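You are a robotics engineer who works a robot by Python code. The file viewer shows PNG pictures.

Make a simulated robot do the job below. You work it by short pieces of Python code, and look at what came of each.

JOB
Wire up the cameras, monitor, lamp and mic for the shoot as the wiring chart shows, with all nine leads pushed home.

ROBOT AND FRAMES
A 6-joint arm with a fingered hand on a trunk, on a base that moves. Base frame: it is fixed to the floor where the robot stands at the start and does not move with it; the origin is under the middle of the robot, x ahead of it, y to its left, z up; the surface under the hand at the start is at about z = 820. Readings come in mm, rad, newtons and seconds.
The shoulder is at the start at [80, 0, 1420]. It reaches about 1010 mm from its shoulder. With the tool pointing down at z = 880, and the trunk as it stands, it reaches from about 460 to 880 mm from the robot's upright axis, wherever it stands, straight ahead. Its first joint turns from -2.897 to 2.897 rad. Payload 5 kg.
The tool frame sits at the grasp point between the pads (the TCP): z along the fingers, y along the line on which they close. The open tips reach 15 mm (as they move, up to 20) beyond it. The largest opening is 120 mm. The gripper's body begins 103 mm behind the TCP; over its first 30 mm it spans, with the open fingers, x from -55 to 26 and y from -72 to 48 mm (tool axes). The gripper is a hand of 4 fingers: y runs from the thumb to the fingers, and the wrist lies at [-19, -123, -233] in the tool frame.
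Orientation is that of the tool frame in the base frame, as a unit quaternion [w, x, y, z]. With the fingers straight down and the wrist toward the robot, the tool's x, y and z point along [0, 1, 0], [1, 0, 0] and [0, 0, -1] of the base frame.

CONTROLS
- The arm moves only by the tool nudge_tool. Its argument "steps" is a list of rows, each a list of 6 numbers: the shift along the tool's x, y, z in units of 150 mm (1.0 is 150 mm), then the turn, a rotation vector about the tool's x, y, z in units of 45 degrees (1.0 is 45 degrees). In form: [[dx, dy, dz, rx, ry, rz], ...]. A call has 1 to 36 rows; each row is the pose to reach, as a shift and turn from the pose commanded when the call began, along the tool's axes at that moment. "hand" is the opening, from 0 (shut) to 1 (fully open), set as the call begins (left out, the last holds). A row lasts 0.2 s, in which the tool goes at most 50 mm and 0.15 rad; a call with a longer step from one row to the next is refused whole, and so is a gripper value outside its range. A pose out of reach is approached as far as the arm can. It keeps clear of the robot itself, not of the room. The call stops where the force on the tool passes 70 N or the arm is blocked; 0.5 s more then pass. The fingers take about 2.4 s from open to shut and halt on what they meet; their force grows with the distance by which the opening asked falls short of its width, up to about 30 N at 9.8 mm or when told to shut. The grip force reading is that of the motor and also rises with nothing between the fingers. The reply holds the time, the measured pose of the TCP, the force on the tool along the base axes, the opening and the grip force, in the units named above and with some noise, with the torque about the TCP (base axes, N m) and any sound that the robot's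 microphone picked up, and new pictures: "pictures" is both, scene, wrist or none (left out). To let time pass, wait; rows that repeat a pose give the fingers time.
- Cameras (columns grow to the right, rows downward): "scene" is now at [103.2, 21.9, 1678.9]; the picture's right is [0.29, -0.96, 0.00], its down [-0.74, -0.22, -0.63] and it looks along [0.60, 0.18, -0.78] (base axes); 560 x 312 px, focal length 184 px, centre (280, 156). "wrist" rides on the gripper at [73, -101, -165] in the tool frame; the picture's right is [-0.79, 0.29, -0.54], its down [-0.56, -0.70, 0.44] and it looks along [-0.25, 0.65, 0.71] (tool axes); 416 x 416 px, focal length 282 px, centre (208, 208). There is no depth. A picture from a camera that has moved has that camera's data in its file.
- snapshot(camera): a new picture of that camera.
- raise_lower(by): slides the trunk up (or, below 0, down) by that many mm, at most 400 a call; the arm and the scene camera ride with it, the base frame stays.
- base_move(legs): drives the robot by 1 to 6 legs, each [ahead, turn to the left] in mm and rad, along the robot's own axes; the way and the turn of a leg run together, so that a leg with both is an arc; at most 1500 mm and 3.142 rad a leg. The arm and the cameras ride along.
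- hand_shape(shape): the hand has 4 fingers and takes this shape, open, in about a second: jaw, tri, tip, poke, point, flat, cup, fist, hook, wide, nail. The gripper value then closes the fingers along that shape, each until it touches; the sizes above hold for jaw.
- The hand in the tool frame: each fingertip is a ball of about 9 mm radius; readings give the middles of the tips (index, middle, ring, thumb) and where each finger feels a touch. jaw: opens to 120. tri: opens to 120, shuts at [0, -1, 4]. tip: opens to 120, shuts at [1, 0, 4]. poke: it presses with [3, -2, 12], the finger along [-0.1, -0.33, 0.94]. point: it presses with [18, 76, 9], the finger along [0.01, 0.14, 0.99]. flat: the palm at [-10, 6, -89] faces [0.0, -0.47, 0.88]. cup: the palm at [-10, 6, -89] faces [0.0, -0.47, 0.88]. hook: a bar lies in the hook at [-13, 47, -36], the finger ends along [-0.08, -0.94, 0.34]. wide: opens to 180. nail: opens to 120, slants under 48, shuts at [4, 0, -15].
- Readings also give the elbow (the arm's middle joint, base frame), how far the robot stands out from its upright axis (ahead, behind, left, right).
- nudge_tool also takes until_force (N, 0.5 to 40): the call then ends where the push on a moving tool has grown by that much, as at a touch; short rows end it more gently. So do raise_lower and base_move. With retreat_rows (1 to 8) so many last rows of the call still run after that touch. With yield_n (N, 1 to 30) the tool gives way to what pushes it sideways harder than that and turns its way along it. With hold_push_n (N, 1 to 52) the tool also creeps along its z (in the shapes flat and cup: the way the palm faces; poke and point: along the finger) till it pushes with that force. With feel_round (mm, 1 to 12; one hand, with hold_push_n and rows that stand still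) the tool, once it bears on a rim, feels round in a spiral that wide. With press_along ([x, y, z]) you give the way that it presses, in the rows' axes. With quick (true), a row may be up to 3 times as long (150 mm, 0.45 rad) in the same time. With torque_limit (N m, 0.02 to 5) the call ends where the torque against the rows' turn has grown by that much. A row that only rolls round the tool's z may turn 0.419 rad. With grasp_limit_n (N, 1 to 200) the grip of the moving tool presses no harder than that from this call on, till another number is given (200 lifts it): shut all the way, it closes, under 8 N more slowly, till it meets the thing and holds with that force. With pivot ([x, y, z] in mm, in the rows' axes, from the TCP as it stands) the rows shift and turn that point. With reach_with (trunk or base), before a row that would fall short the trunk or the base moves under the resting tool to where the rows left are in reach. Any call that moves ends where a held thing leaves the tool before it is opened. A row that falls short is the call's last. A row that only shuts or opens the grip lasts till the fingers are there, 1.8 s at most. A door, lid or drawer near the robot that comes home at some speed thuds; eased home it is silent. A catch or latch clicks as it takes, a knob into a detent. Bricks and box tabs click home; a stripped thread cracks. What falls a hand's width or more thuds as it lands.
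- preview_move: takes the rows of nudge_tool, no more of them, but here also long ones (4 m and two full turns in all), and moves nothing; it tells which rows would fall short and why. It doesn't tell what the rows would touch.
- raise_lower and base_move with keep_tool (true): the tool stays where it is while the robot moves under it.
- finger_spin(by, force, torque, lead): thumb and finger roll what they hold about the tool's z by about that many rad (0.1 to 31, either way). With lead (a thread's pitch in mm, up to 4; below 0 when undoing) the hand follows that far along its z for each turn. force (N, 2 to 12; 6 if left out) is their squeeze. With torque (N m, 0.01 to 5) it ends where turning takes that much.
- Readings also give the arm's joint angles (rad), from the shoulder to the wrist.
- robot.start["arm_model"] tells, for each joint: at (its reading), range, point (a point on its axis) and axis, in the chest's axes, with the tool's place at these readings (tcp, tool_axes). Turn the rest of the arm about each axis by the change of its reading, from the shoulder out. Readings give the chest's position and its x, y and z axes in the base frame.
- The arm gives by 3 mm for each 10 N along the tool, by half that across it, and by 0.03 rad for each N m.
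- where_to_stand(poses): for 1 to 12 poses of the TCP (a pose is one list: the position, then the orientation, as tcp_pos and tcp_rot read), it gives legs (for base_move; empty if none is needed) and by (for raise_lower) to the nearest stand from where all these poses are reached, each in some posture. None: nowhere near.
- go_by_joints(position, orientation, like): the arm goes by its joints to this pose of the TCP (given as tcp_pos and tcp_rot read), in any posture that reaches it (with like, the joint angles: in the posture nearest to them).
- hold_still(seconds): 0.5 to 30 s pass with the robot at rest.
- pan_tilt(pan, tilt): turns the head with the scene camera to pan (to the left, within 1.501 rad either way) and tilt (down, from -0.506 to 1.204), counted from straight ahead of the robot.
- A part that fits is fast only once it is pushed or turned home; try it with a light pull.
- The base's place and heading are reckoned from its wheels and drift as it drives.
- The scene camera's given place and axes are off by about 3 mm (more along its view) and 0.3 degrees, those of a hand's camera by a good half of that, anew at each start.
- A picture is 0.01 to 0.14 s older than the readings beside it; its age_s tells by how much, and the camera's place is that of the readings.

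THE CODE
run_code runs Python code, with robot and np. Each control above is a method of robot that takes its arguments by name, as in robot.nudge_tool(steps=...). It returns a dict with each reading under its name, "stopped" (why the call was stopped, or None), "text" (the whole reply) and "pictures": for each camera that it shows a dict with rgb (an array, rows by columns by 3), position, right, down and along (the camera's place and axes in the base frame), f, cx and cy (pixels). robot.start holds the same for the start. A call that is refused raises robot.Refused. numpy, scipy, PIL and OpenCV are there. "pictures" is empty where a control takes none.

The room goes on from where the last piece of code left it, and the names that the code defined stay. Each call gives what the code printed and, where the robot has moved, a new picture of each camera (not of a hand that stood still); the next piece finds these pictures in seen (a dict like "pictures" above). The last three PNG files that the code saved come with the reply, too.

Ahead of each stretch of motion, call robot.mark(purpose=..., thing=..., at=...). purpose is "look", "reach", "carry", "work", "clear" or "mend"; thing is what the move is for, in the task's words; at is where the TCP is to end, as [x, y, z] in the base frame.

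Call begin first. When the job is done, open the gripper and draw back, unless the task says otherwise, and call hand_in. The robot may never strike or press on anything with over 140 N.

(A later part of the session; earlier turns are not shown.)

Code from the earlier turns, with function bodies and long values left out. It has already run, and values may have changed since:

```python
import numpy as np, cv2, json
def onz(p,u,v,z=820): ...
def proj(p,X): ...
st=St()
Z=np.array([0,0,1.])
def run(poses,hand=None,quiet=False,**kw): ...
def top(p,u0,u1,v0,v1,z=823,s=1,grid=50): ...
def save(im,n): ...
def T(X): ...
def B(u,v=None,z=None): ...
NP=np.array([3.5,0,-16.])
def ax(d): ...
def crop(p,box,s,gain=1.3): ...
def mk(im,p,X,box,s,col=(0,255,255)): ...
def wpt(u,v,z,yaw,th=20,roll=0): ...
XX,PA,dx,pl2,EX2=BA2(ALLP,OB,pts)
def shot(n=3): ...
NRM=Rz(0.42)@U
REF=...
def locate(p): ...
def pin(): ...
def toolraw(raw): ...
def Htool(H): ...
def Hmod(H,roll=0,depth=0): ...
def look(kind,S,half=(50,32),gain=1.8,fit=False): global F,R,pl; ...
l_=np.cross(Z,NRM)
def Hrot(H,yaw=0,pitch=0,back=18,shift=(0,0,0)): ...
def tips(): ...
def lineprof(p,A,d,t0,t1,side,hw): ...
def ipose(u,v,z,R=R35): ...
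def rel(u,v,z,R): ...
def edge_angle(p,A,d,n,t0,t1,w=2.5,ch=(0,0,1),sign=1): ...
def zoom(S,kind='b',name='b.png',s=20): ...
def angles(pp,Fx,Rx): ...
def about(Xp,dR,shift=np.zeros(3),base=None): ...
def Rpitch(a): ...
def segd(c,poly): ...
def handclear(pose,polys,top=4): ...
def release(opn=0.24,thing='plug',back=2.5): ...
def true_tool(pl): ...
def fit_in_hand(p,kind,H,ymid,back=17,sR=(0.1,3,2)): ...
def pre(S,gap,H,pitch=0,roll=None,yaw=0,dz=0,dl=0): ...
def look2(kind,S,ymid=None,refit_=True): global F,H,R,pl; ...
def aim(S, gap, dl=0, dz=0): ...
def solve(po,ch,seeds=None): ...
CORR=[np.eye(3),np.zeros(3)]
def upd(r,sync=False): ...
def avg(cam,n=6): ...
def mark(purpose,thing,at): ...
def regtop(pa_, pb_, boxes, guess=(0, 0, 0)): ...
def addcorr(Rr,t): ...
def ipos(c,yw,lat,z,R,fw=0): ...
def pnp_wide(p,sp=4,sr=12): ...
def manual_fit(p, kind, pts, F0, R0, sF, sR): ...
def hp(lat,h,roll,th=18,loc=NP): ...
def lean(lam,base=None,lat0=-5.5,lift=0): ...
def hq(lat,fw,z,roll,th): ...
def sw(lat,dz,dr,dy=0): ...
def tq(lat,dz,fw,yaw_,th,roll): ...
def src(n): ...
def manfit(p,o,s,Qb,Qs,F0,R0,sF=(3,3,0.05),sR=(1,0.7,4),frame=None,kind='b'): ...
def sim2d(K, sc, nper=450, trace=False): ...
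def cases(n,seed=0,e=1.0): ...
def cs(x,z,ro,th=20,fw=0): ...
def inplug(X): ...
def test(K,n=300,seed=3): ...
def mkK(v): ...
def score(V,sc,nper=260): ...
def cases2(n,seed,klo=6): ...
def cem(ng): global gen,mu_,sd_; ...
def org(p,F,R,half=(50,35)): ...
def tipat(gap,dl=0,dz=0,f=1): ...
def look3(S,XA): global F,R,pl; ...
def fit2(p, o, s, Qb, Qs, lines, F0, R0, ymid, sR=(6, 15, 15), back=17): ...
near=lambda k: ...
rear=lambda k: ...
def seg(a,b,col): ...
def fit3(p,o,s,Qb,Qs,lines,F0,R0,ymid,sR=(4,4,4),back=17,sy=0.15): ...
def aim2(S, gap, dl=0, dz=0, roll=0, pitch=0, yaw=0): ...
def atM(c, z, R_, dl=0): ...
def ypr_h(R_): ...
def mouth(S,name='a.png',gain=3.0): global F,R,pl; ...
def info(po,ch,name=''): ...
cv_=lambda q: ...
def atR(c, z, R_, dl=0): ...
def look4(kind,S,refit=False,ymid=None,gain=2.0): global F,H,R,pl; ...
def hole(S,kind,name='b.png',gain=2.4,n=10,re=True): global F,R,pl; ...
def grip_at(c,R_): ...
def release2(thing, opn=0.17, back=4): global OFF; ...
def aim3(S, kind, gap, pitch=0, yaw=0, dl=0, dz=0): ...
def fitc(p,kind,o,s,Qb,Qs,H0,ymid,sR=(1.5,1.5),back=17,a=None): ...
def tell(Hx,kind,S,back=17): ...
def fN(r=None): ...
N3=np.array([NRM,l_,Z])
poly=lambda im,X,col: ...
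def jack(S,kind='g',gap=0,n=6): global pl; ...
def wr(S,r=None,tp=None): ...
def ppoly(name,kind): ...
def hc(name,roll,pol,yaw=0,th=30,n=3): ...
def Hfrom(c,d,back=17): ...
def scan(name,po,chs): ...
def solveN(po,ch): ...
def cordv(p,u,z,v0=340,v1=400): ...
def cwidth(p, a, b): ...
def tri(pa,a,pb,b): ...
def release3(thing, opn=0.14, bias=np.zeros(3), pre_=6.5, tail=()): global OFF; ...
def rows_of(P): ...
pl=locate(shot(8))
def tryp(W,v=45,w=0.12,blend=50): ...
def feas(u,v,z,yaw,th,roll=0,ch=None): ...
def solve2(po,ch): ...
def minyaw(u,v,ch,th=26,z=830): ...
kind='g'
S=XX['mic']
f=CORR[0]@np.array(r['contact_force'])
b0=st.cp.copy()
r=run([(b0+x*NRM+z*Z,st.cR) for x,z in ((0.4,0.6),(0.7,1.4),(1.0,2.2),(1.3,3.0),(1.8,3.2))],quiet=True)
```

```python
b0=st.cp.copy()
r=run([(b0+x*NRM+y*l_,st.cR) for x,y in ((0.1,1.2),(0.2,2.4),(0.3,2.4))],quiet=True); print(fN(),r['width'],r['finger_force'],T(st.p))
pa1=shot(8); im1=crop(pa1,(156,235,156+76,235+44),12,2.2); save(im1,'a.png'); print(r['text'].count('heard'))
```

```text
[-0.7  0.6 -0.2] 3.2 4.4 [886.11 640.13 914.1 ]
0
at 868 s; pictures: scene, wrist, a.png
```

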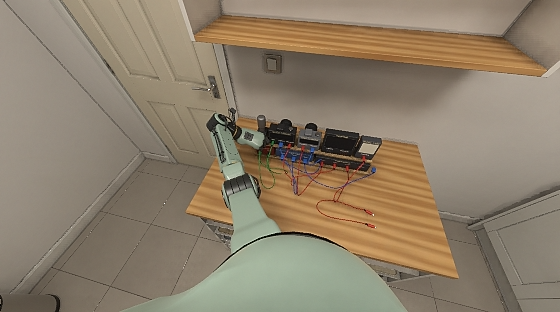

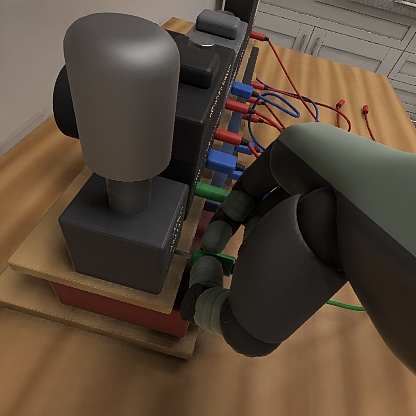

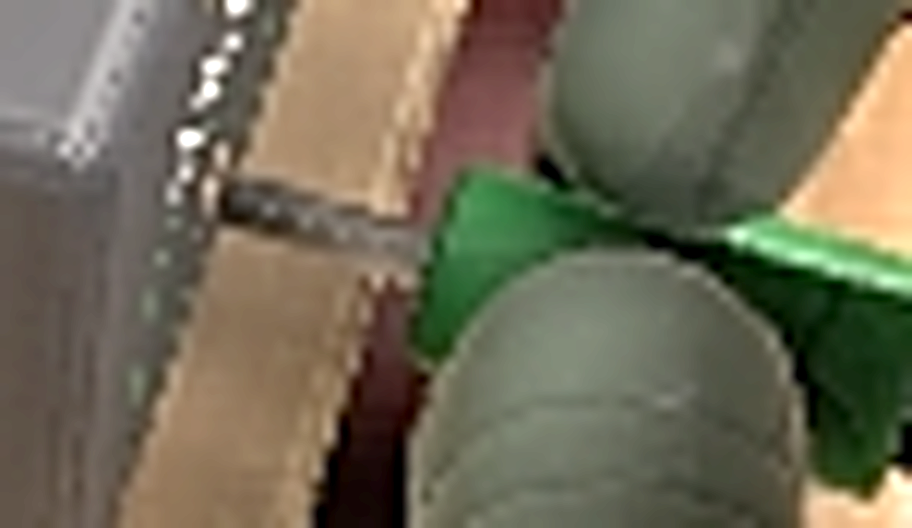

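```python
pa1=shot(16)
def big(p): return crop(p,(166,238,166+36,238+30),22,2.6)
save(np.hstack([big(pl),big(pa1)]),'b.png')
```

```text
at 868 s; pictures: b.png
```

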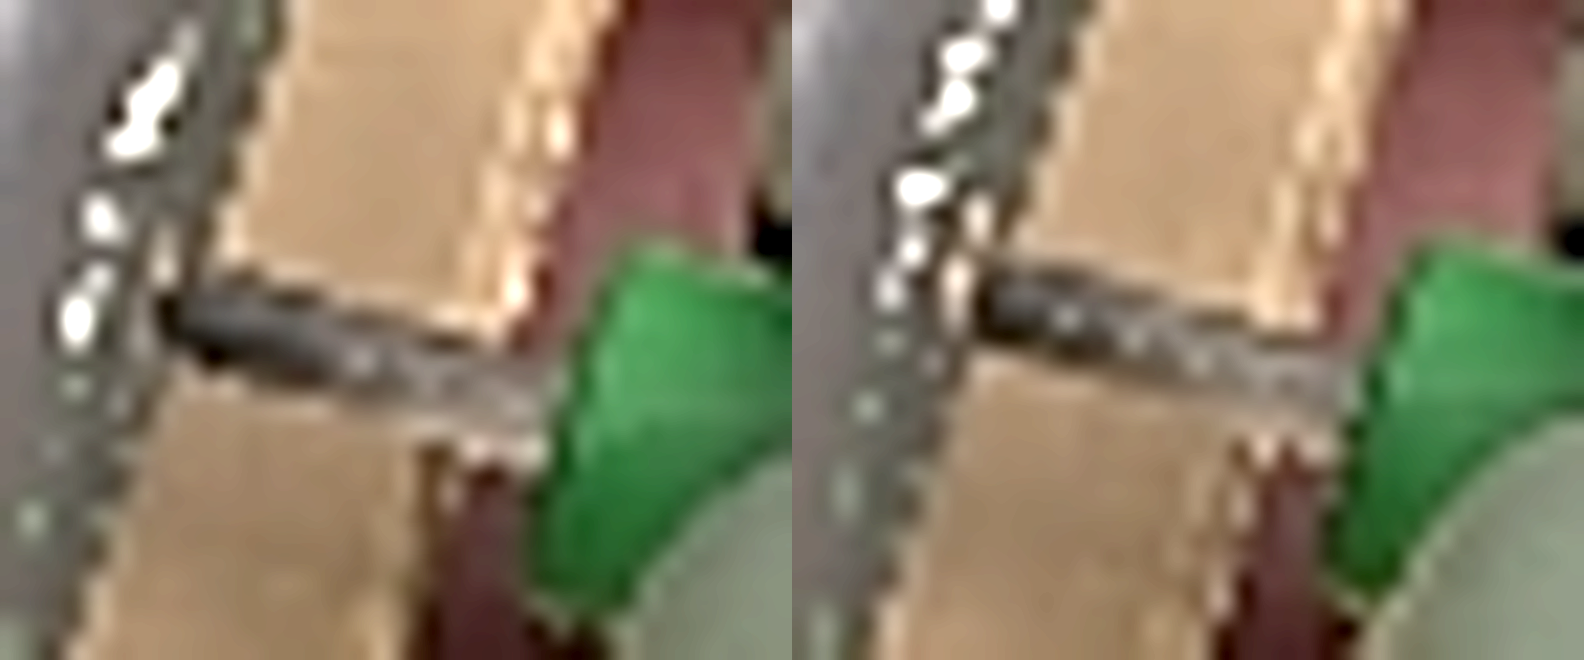

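```python
b0=st.cp.copy()
r=run([(b0-y*l_,st.cR) for y in (0.2,0.4,0.6,0.8)],hand=0,grasp_limit_n=200,hold_push_n=6,press_along=ax(NRM),quiet=True); print(fN(),r['width'],r['finger_force'],T(st.p),(N3@(st.p-b0)).round(1),r.get('touch'))
print([l for l in r['text'].split('\n') if 'heard' in l])
pa2=shot(12); save(np.hstack([big(pa1),big(pa2)]),'b.png'); save(crop(pa2,(156,225,156+90,225+60),12,2.2),'a.png')
```

```text
[-5.8 -0.7 -0.5] 2.1 29.8 [888.4  641.22 915.7 ] [1.7 1.1 1.3] [[1.3, 3.8, -7.8], None, None, [0.4, -7.9, -7.6]]
[]
at 869 s; pictures: scene, wrist, b.png, a.png
```

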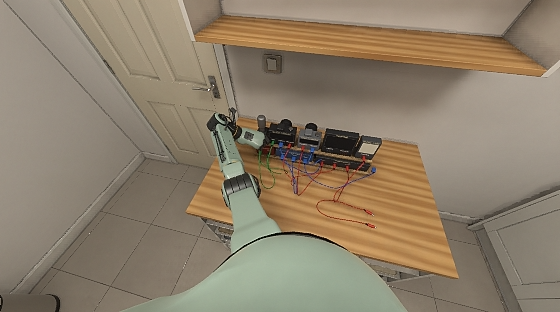

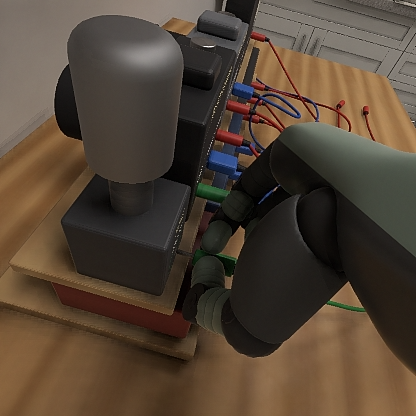

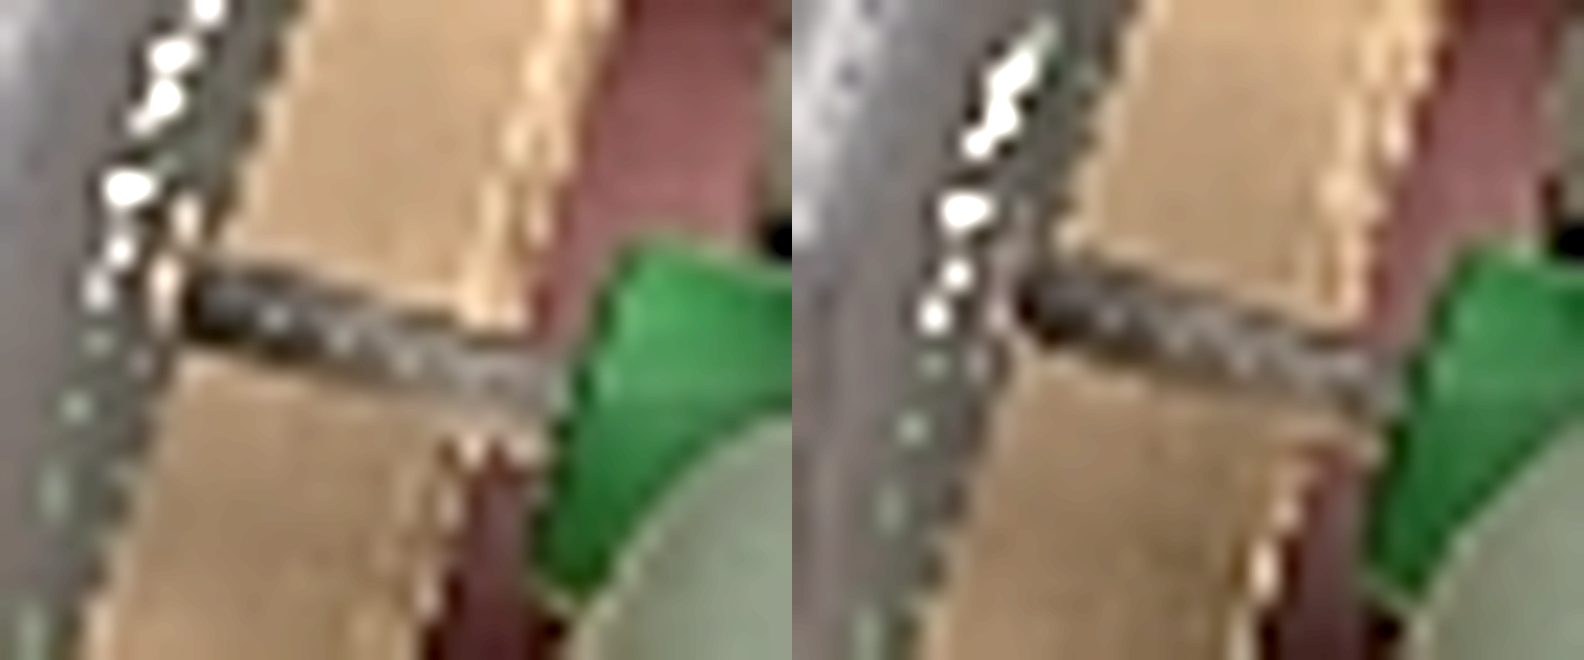

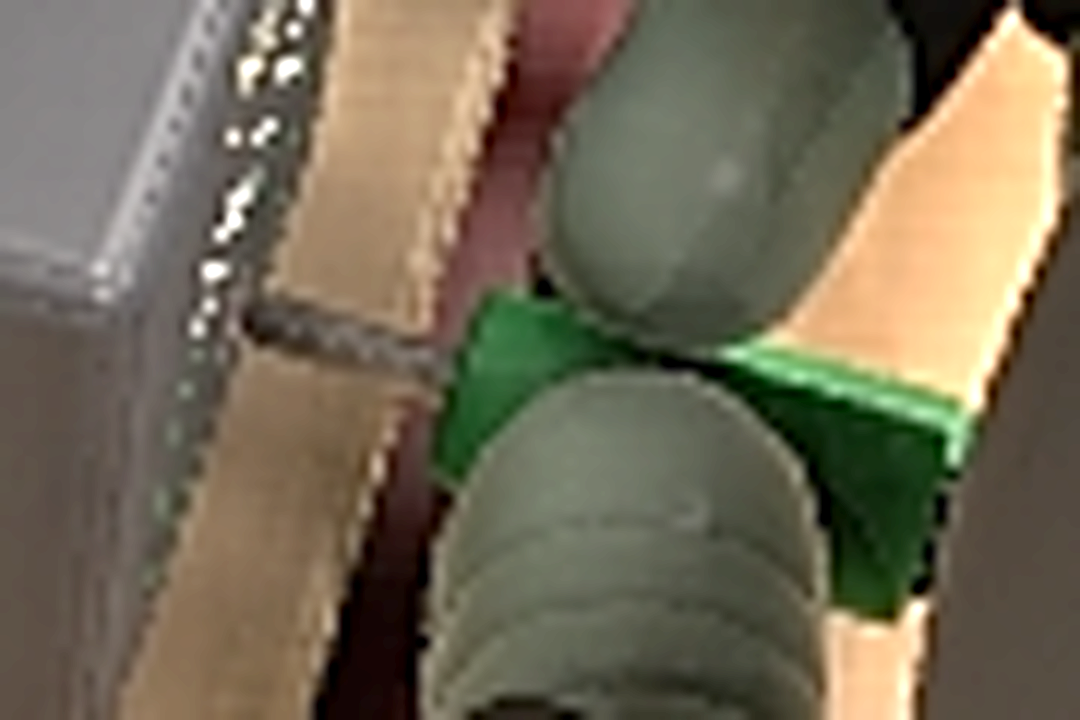

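```python
b0=st.cp.copy()
r=run([(b0,st.cR)]*2,hand=0,hold_push_n=12,feel_round=4,press_along=ax(NRM),quiet=True); print(fN(),r['width'],r['finger_force'],T(st.p),(N3@(st.p-b0)).round(1),r.get('touch'))
print([l for l in r['text'].split('\n') if 'heard' in l or 'felt' in l or 'feel' in l or 'touch' in l or 'sank' in l])
pa3=shot(12); save(crop(pa3,(156,225,156+90,225+60),12,2.2),'a.png'); print(r['text'])
```

```text
STOPPED stopped in row 2: the held thing left the tool; the commanded pose is now the measured one
[ 0.   0.  -0.6] 0.0 30.2 [894.03 640.49 914.1 ] [ 5.6 -0.8 -1.6] None
['the tool went since the first touch: [6.4, -1.8, -0.8]']
clock: 872.0
tcp_pos: [959.0, 534.3, 914.1]
tcp_rot: [0.039, 0.973, -0.093, 0.208]
contact_force: [0.0, 0.0, -0.6]
mean force: [-3.19, 0.13, -0.18]
ft_torque: [0.0, -0.01, 0.0]
width: 0.0
finger_force: 30.2
shape: nail
fingertips: [[5.8, 4.5, -15.2], [-10.2, -2.2, -69.4], [-33.4, -5.1, -77.8], [2.0, -6.9, -19.8]]
joint angles: [-0.607, 0.82, 0.0, 0.843, -0.789, -1.794, 2.285]
elbow: [572.9, 518.3, 1120.5]
joints allow a turn about the tool's z of: [0.698, -4.887]
the tool went since the first touch: [6.4, -1.8, -0.8]
trunk travel left (down, up): [-650.0, 190.0]
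robot x, y, heading: [211.7, 366.9, -0.104]
stands out: [750.0, 296.0, 447.0, 338.0]
chest position: [211.0, 367.8, 1370.6]
chest axes: [[0.9951, -0.0987, -0.0001], [0.0987, 0.9951, -0.0002], [0.0001, 0.0002, 1.0]]
head pan, tilt: [0.201, 0.901]
stopped in row 2: the held thing left the tool; the commanded pose is now the measured one
at 872 s; pictures: scene, wrist, a.png
```

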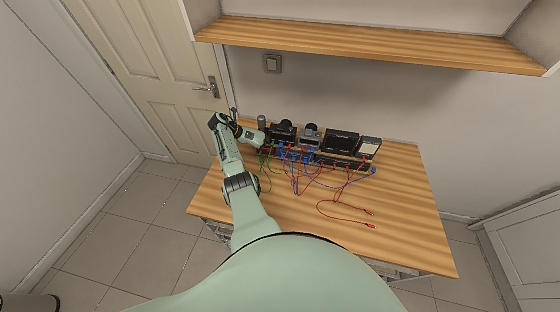

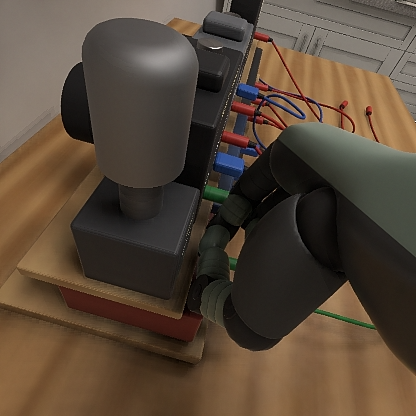

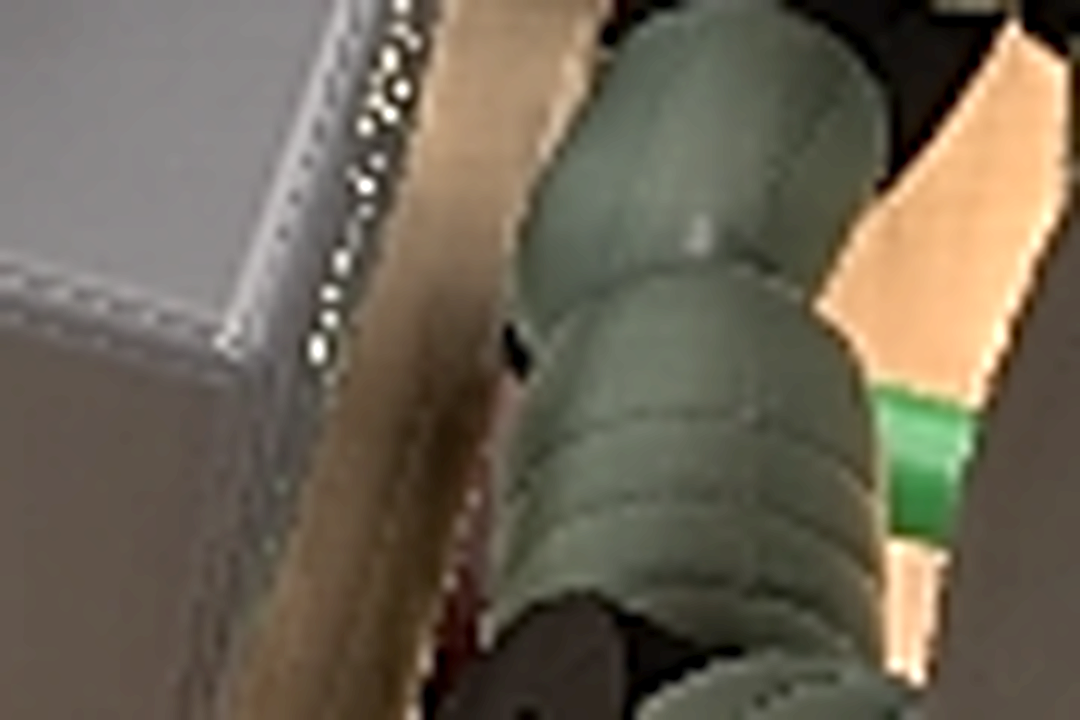

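```python
SC=avg('scene',8); save(top(SC,560,960,350,850,s=2.4),'b.png'); save(crop(SC,(220,110,320,220),10,1.2),'a.png'); save(crop(pa3,(0,0,416,416),2,1.5),'c.png')
```

```text
at 872 s; pictures: b.png, a.png, c.png
```

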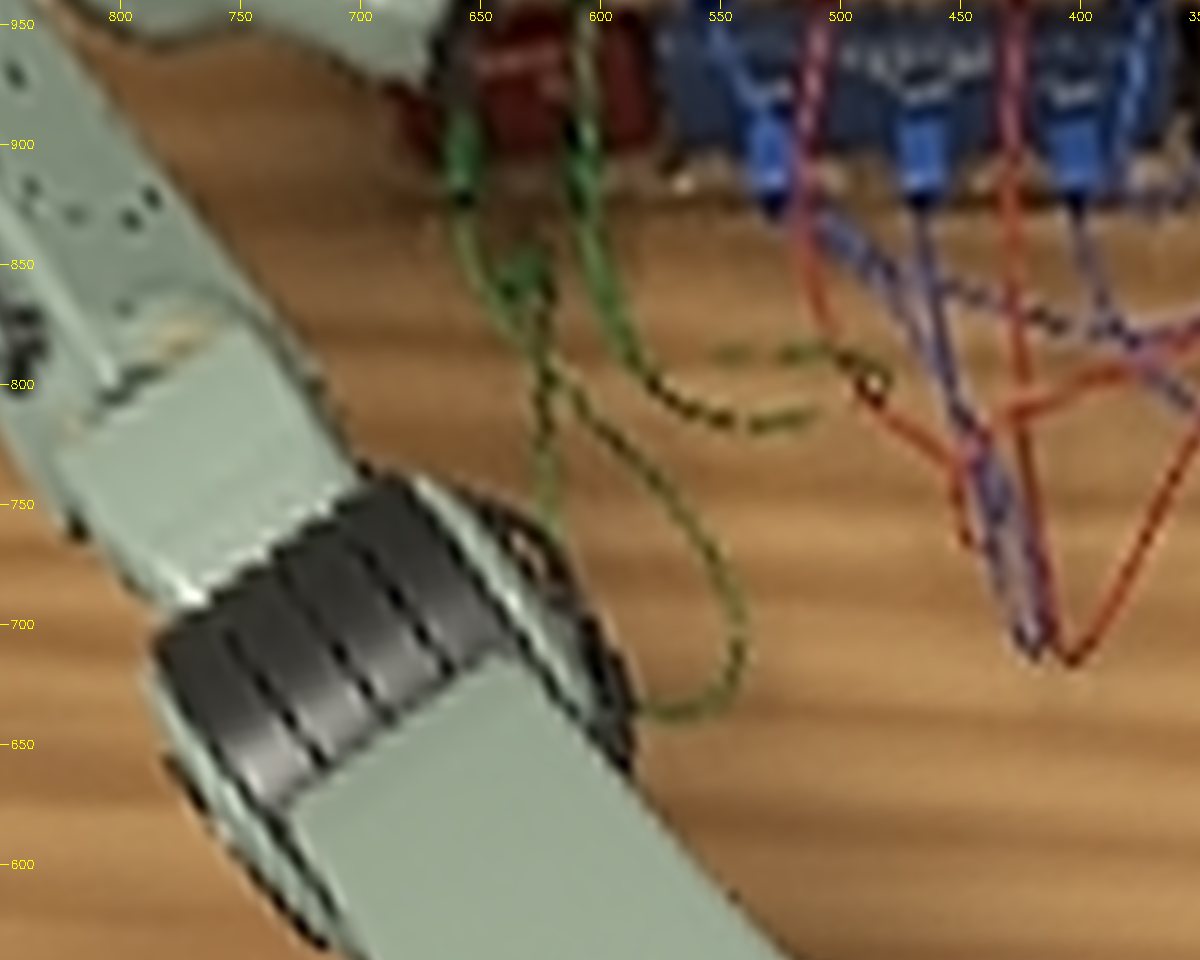

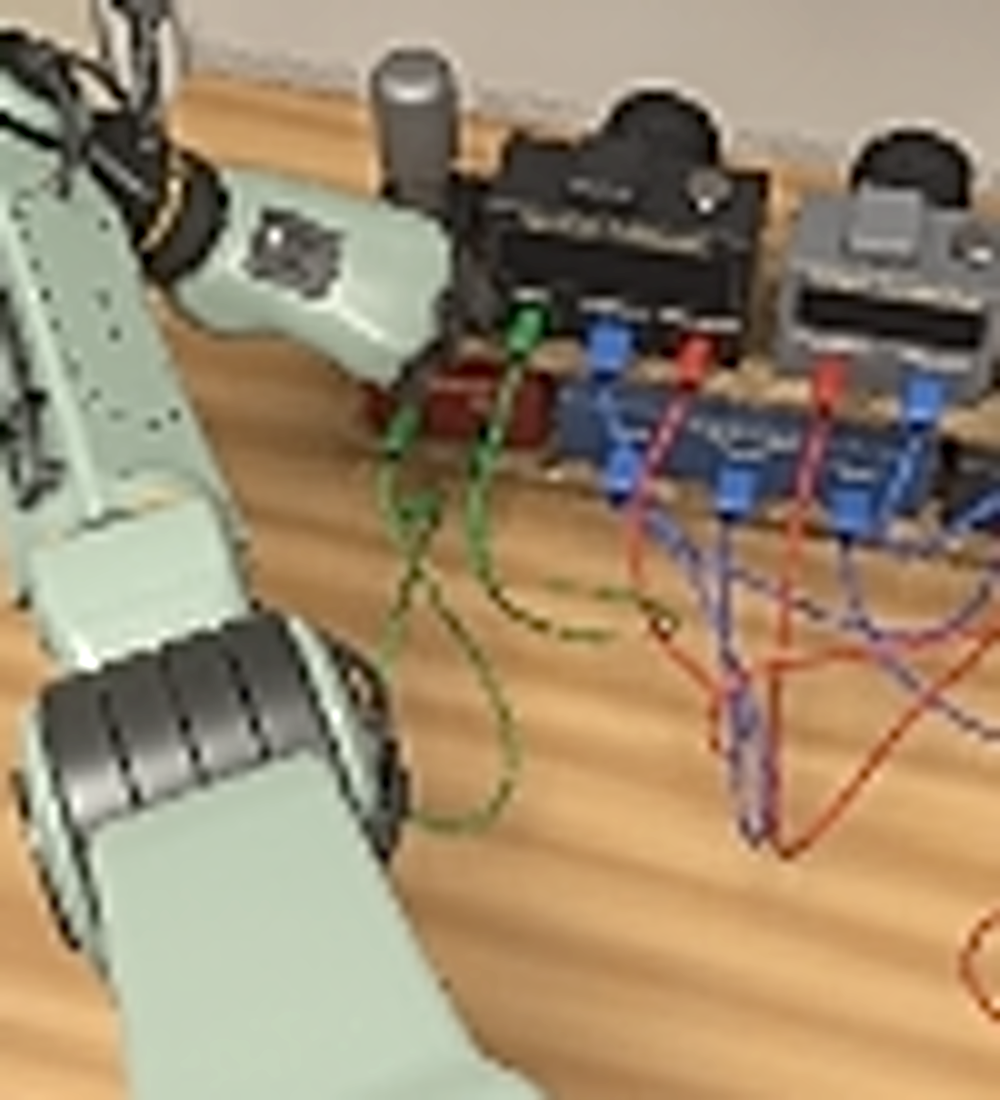

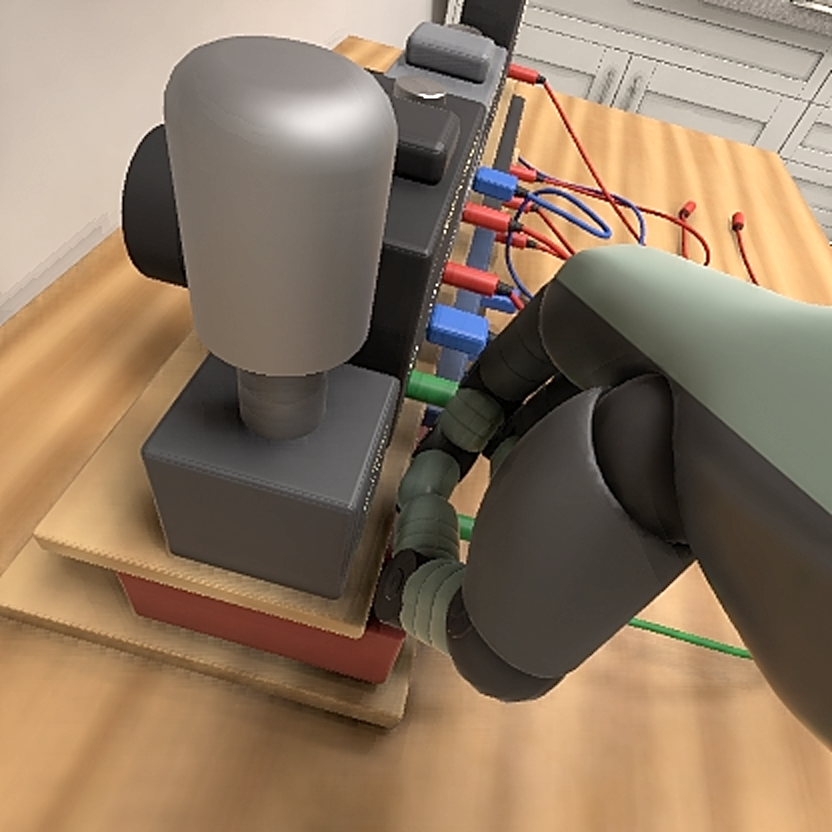

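```python
p0=pin(); W=[wpt(p0[0]-30,p0[1]+3,p0[2]+2,-3,26,-2),wpt(770,655,915,3,32,0)]
P=tryp(W,v=40)
mark('mend','fallen green plug',W[-1][0])
r=run(P,hand=0.18,quiet=True); print(pin(),r['contact_force'])
pw=locate(shot(8)); save(crop(pw,(40,150,260,330),5,1.6),'a.png'); SC=avg('scene',8); save(top(SC,560,960,350,850,s=2.4),'b.png')
```

```text
n 5 worst 0.0 qend [-0.77, 0.43, 0.0, 1.46, -0.87, -1.88, 2.22] maxstep 0.19
q5min -1.88 q3 0.96 1.46 q6 2.26
clear [('thk', 'mic', 20, 0), ('thk', 'shelfb', 24, 0), ('dip', 'black', 27, 0), ('thk', 'low', 27, 0)]
every row is in reach
[768.61 653.06 915.13] [0.1, 0.4, -1.2]
pnp n 25 med err 0.18 x [ 0.05 -0.63  0.19  0.6  -0.03  2.56]
at 874 s; pictures: scene, wrist, a.png, b.png
```

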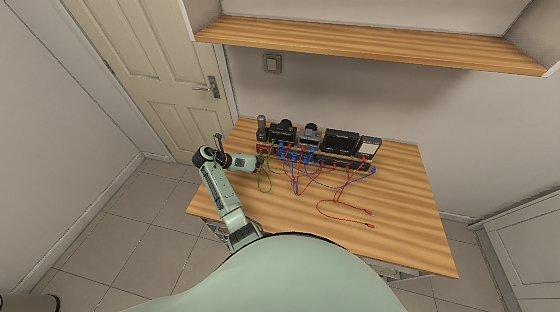

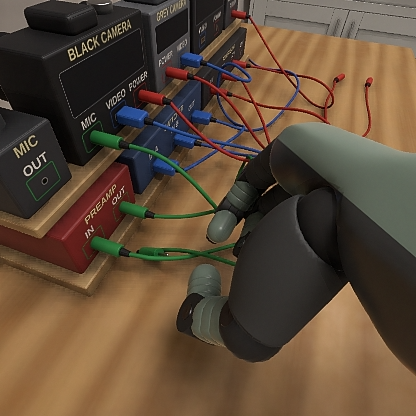

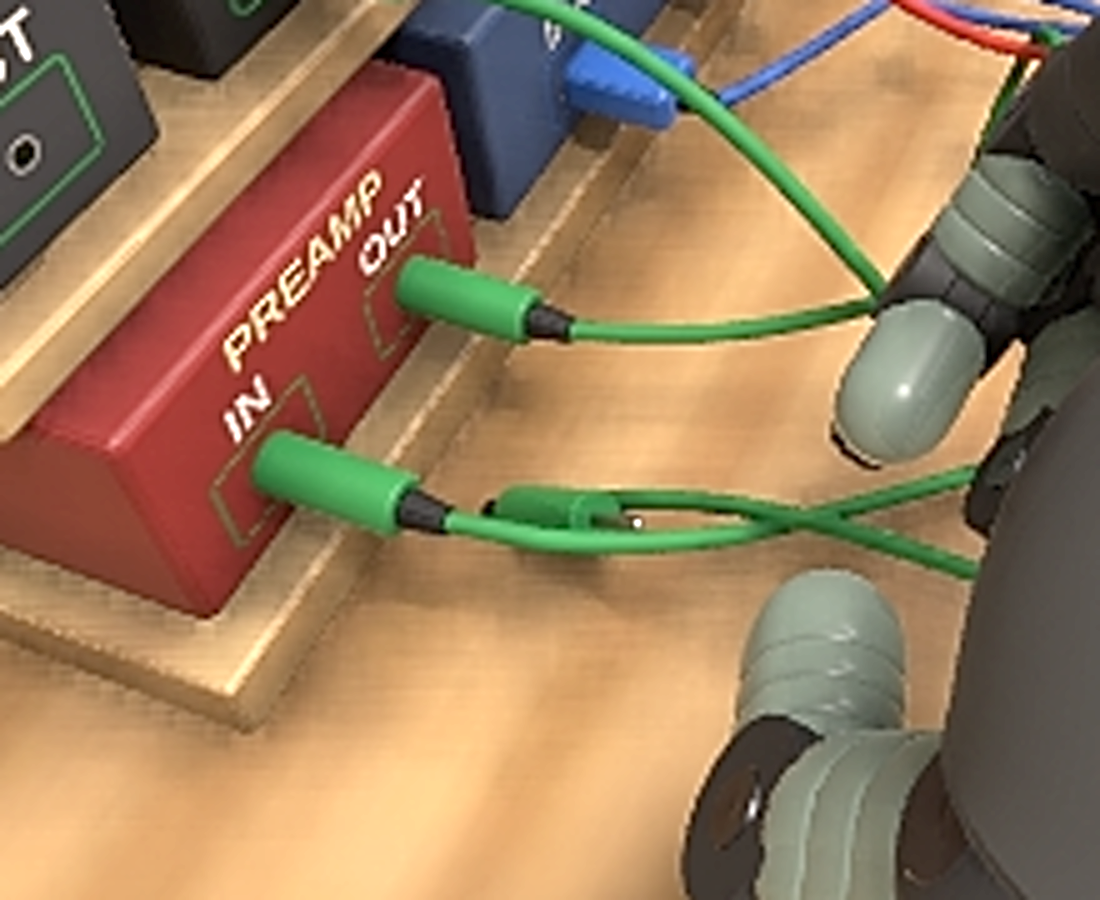

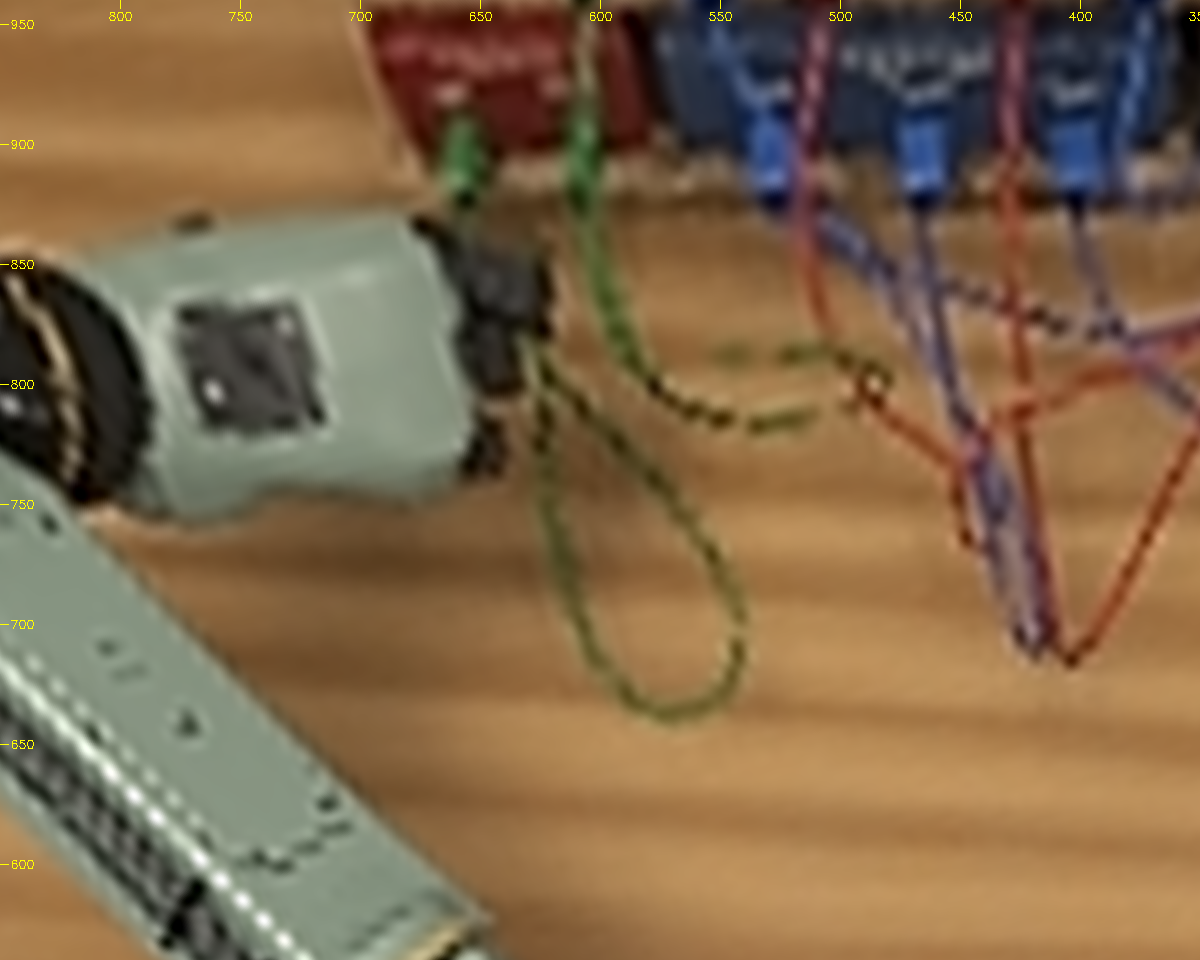

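```python
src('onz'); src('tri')
scp=T(SC['position']); print(scp)
for px in ((620,497),(700,500),(800,518),(900,548),(975,572)):
    uv=np.array(px)/5+[40,150]; out=[]
    for z in (823,828,833,838,843):
        X=T(onz(pw,uv,z)); Y=scp+(X-scp)*(823-scp[2])/(z-scp[2]); out.append((z,X[:2].round().tolist(),Y[:2].round().tolist()))
    print(px,out)
print('pIN cord')
for px in ((450,520),(600,541),(720,535),(800,518),(900,488),(975,472)):
    uv=np.array(px)/5+[40,150]; out=[]
    for z in (823,830,837,844,851):
        X=T(onz(pw,uv,z)); Y=scp+(X-scp)*(823-scp[2])/(z-scp[2]); out.append((z,X[:2].round().tolist(),Y[:2].round().tolist()))
    print(px,out)
for px in ((487,510),(590,515),(645,524)): print(T(onz(pw,np.array(px)/5+[40,150],826.7)).round())
```

```text
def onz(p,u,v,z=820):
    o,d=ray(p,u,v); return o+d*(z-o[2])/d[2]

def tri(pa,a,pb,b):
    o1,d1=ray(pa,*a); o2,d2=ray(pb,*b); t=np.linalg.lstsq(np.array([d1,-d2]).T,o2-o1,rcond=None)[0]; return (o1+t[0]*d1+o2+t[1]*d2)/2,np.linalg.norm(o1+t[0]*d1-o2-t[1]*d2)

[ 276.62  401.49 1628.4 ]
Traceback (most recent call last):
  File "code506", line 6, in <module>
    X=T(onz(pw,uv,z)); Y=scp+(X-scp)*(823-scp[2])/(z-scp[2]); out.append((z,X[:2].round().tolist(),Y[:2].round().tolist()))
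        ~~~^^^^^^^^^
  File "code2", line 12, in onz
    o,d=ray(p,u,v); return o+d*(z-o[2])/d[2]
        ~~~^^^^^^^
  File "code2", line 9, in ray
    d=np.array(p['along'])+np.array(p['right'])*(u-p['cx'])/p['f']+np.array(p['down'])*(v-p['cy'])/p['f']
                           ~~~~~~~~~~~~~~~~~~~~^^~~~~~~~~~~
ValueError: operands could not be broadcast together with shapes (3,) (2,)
at 874 s; pictures: none, as the robot has not moved
```

```python
def cands(p,pxs,zs,s=5,o=(40,150)):
    for px in pxs:
        uv=np.array(px)/s+o; out=[]
        for z in zs:
            X=T(onz(p,uv[0],uv[1],z)); Y=scp+(X-scp)*(823-scp[2])/(z-scp[2]); out.append('%d:(%d,%d)->(%d,%d)'%(z,*np.round(X[:2]),*np.round(Y[:2])))
        print(px,' '.join(out))
cands(pw,((620,497),(700,500),(800,518),(900,548),(975,572)),(823,828,833,838,843))
print('pIN cord'); cands(pw,((450,520),(600,541),(720,535),(800,518),(900,488),(975,472)),(823,830,837,844,851))
cands(pw,((487,510),(590,515),(645,524)),(826.7,))
# where the scene picture puts the seated plugs (bias check)
for n in ('pIN','pOUT'):
    X=T(XX[n]-20*NRM); print(n,(scp+(X-scp)*(823-scp[2])/(X[2]-scp[2])).round())
```

```text
(620, 497) 823:(831,608)->(831,608) 828:(830,611)->(833,613) 833:(828,614)->(835,617) 838:(826,617)->(836,621) 843:(824,620)->(838,625)
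(700, 500) 823:(815,603)->(815,603) 828:(814,606)->(817,607) 833:(812,609)->(819,612) 838:(811,612)->(821,616) 843:(809,615)->(823,620)
(800, 518) 823:(794,599)->(794,599) 828:(793,603)->(796,604) 833:(792,606)->(798,608) 838:(791,609)->(801,613) 843:(790,612)->(803,617)
(900, 548) 823:(772,599)->(772,599) 828:(771,602)->(774,603) 833:(771,605)->(777,608) 838:(770,608)->(779,612) 843:(769,611)->(782,616)
(975, 572) 823:(756,599)->(756,599) 828:(756,602)->(759,603) 833:(755,605)->(761,607) 838:(755,608)->(764,612) 843:(755,611)->(767,616)
pIN cord
(450, 520) 823:(862,626)->(862,626) 830:(858,630)->(863,632) 837:(855,633)->(865,637) 844:(851,637)->(867,643) 851:(848,640)->(869,649)
(600, 541) 823:(830,620)->(830,620) 830:(828,623)->(833,625) 837:(825,627)->(835,631) 844:(823,631)->(838,637) 851:(820,635)->(840,643)
(720, 535) 823:(808,609)->(808,609) 830:(806,613)->(811,615) 837:(804,617)->(814,621) 844:(802,621)->(816,627) 851:(800,625)->(819,633)
(800, 518) 823:(794,599)->(794,599) 830:(792,604)->(797,606) 837:(791,608)->(800,612) 844:(790,612)->(803,618) 851:(788,617)->(806,624)
(900, 488) 823:(777,585)->(777,585) 830:(776,589)->(780,591) 837:(775,594)->(783,597) 844:(774,599)->(787,604) 851:(773,603)->(790,611)
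(975, 472) 823:(763,575)->(763,575) 830:(762,580)->(766,581) 837:(761,585)->(770,588) 844:(761,590)->(774,595) 851:(760,595)->(778,602)
(487, 510) 826:(854,623)->(857,624)
(590, 515) 826:(834,617)->(836,618)
(645, 524) 826:(822,615)->(825,616)
pIN [887. 655. 823.]
pOUT [888. 605. 823.]
at 874 s; pictures: none, as the robot has not moved
```

```python
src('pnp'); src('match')
ims=[]
for p_,ks in REF+[(pw,['mic'])]:
    d=XX['mic']-p_['position']; c_=proj(p_,XX['mic'])
    print('mic' in ks,T(p_['position']).round(),(N3@d/np.linalg.norm(d)).round(2),round(np.linalg.norm(d)),c_.round(1),ks)
    if 'mic' in ks:
        o_=np.array([int(c_[0])-10,int(c_[1])-10]); im=crop(p_,(o_[0],o_[1],o_[0]+20,o_[1]+20),20,1.6); cv2.drawMarker(im,tuple(((c_-o_)*20).astype(int)),(0,255,255),0,12,1); ims.append(im)
save(np.hstack(ims),'a.png'); print(T(XX['mic']),T(XX['blackM']),T(XX['pIN']))
```

```text
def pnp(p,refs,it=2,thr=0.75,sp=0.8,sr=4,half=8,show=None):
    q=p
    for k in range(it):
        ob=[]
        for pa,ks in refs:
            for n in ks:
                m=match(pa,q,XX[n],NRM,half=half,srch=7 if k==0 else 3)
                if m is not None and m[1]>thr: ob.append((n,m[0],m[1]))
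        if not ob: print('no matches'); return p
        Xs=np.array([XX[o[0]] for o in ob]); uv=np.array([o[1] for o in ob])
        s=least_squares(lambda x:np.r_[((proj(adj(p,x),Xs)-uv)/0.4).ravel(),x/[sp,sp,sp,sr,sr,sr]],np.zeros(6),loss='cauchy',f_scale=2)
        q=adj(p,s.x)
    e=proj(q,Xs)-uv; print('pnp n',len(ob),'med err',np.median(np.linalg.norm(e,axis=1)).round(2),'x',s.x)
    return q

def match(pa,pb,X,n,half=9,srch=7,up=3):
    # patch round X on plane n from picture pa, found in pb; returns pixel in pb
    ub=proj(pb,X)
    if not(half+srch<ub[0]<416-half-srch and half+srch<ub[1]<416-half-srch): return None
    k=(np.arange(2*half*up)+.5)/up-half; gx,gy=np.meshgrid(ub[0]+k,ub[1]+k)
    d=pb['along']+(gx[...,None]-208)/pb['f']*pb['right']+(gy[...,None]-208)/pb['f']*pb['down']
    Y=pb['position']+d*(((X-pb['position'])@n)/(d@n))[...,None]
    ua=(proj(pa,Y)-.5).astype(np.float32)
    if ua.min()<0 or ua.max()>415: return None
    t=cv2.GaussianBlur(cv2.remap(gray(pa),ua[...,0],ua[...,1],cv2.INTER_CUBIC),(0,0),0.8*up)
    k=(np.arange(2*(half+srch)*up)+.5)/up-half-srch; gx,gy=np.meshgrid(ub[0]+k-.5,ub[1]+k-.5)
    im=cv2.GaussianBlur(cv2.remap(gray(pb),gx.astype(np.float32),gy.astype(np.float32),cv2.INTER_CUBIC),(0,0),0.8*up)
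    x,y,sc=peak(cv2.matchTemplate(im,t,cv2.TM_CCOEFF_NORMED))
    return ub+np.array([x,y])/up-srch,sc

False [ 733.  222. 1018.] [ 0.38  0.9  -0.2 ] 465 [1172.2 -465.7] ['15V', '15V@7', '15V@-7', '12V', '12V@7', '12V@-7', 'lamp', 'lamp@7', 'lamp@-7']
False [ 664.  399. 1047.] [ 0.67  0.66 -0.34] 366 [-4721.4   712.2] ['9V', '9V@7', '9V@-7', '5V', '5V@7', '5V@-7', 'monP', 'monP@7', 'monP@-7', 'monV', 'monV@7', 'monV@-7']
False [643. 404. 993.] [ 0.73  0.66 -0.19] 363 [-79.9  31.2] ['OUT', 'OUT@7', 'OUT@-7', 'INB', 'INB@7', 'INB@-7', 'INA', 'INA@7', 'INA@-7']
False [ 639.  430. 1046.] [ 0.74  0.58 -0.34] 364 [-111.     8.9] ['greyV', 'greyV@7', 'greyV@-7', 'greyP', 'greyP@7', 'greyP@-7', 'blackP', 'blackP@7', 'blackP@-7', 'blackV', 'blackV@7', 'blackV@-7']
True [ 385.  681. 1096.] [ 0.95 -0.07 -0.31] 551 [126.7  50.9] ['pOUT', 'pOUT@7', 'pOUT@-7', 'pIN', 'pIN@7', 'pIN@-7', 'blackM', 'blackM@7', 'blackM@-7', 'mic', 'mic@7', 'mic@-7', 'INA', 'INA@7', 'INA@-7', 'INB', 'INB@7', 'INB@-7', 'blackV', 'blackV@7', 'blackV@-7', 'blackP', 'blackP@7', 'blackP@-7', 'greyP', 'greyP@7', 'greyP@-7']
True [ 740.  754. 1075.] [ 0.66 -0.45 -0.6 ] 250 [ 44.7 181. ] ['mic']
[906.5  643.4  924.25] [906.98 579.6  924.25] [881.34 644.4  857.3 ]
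at 874 s; pictures: a.png
```

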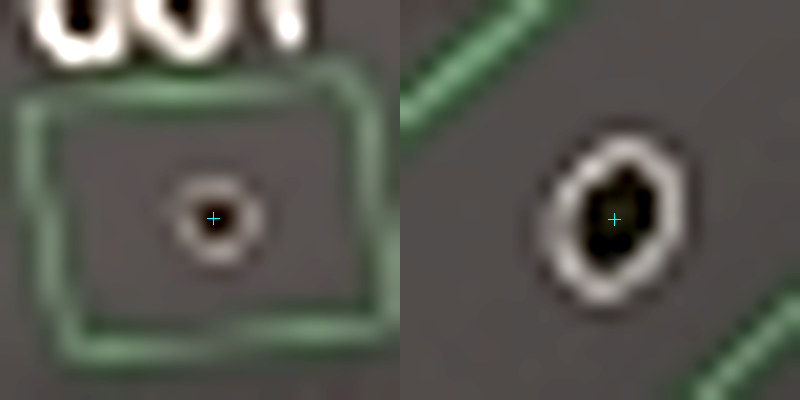

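```python
W=[wpt(764,625,885,2,30),wpt(764,615,851,1,28)]
P=tryp(W,v=25,blend=20)
mark('mend','cord of the fallen green plug',W[-1][0])
r=run(P,hand=0.16,until_force=3,quiet=True); print(pin(),r['contact_force'],tips())
pw=shot(8); im=crop(pw,(100,170,280,320),6,1.6)
for X,col in ((B(764,615,847),(255,255,0)),(B(790,614,847),(0,255,255)),(st.p+st.R@NP,(255,0,255))): mk(im,pw,X,(100,170,280,320),6,col)
save(im,'a.png')
```

```text
n 5 worst 0.0 qend [-0.71, 0.36, 0.0, 1.4, -0.81, -1.82, 2.27] maxstep 0.04
q5min -1.88 q3 1.4 1.47 q6 2.27
clear [('ring', 'table', 24, 4), ('ringp', 'table', 27, 4), ('thk', 'table', 28, 4), ('dip', 'table', 30, 4)]
every row is in reach
[764.66 613.54 850.15] [-0.3, 0.1, -0.8] [[766.5, 595.1, 849.1], [732.0, 617.6, 878.1], [708.4, 620.0, 876.4], [763.8, 634.0, 850.7]]
at 877 s; pictures: scene, wrist, a.png
```

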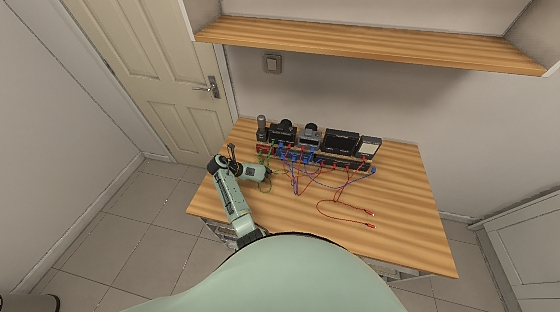

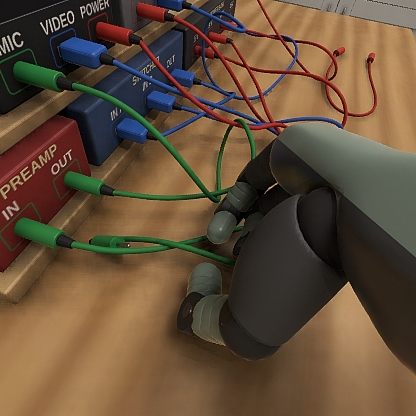

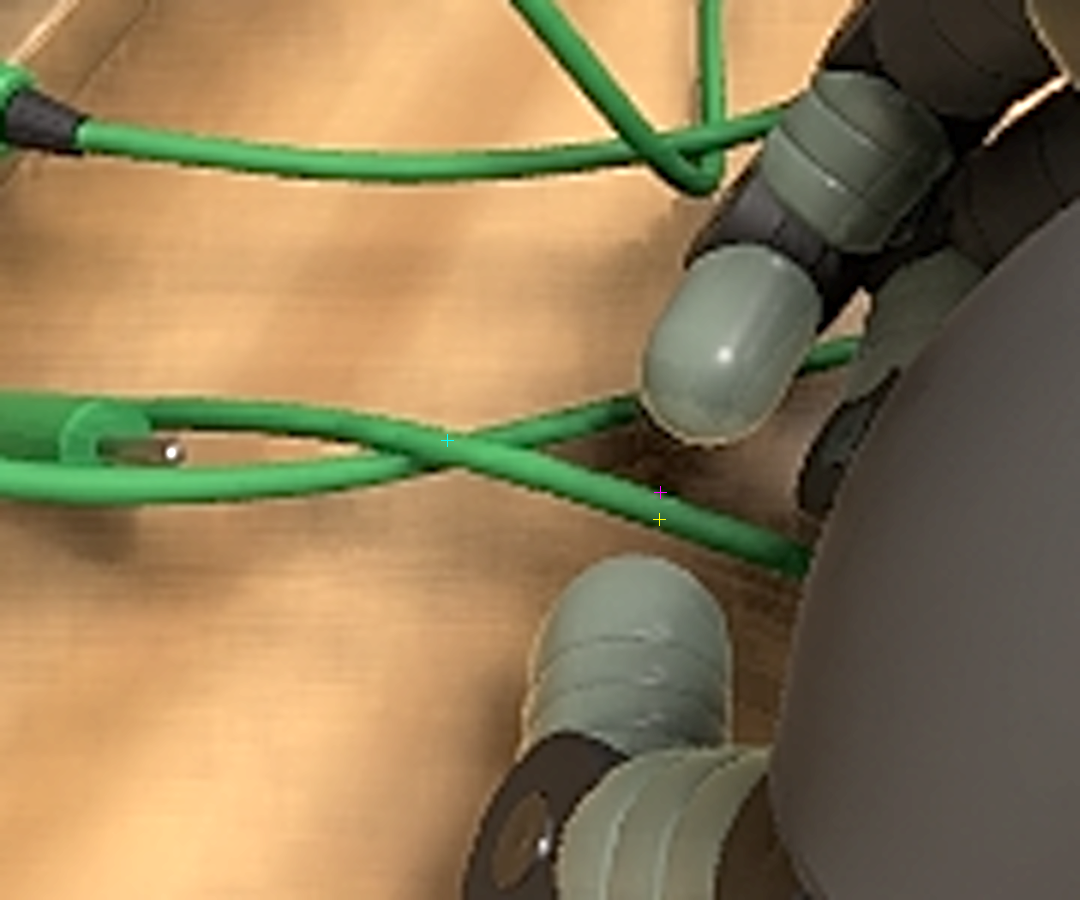

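```python
b0=st.cp-3*Z+0.5*l_
r=run([(b0,st.cR)]*4,hand=0,grasp_limit_n=6,quiet=True); print(pin(),r['width'],r['finger_force'],r.get('touch'))
r=run([wpt(768,616,857,1,28),wpt(775,618,875,1,28)],quiet=True); print(pin(),r['width'],r['finger_force'],r.get('touch'),r['contact_force'])
pw=shot(6); save(crop(pw,(60,170,280,340),5,1.6),'a.png')
```

```text
[764.32 613.3  848.26] 0.0 5.1 None
[776.08 616.85 876.46] 0.0 6.4 None [0.8, 0.2, 0.3]
at 879 s; pictures: scene, wrist, a.png
```

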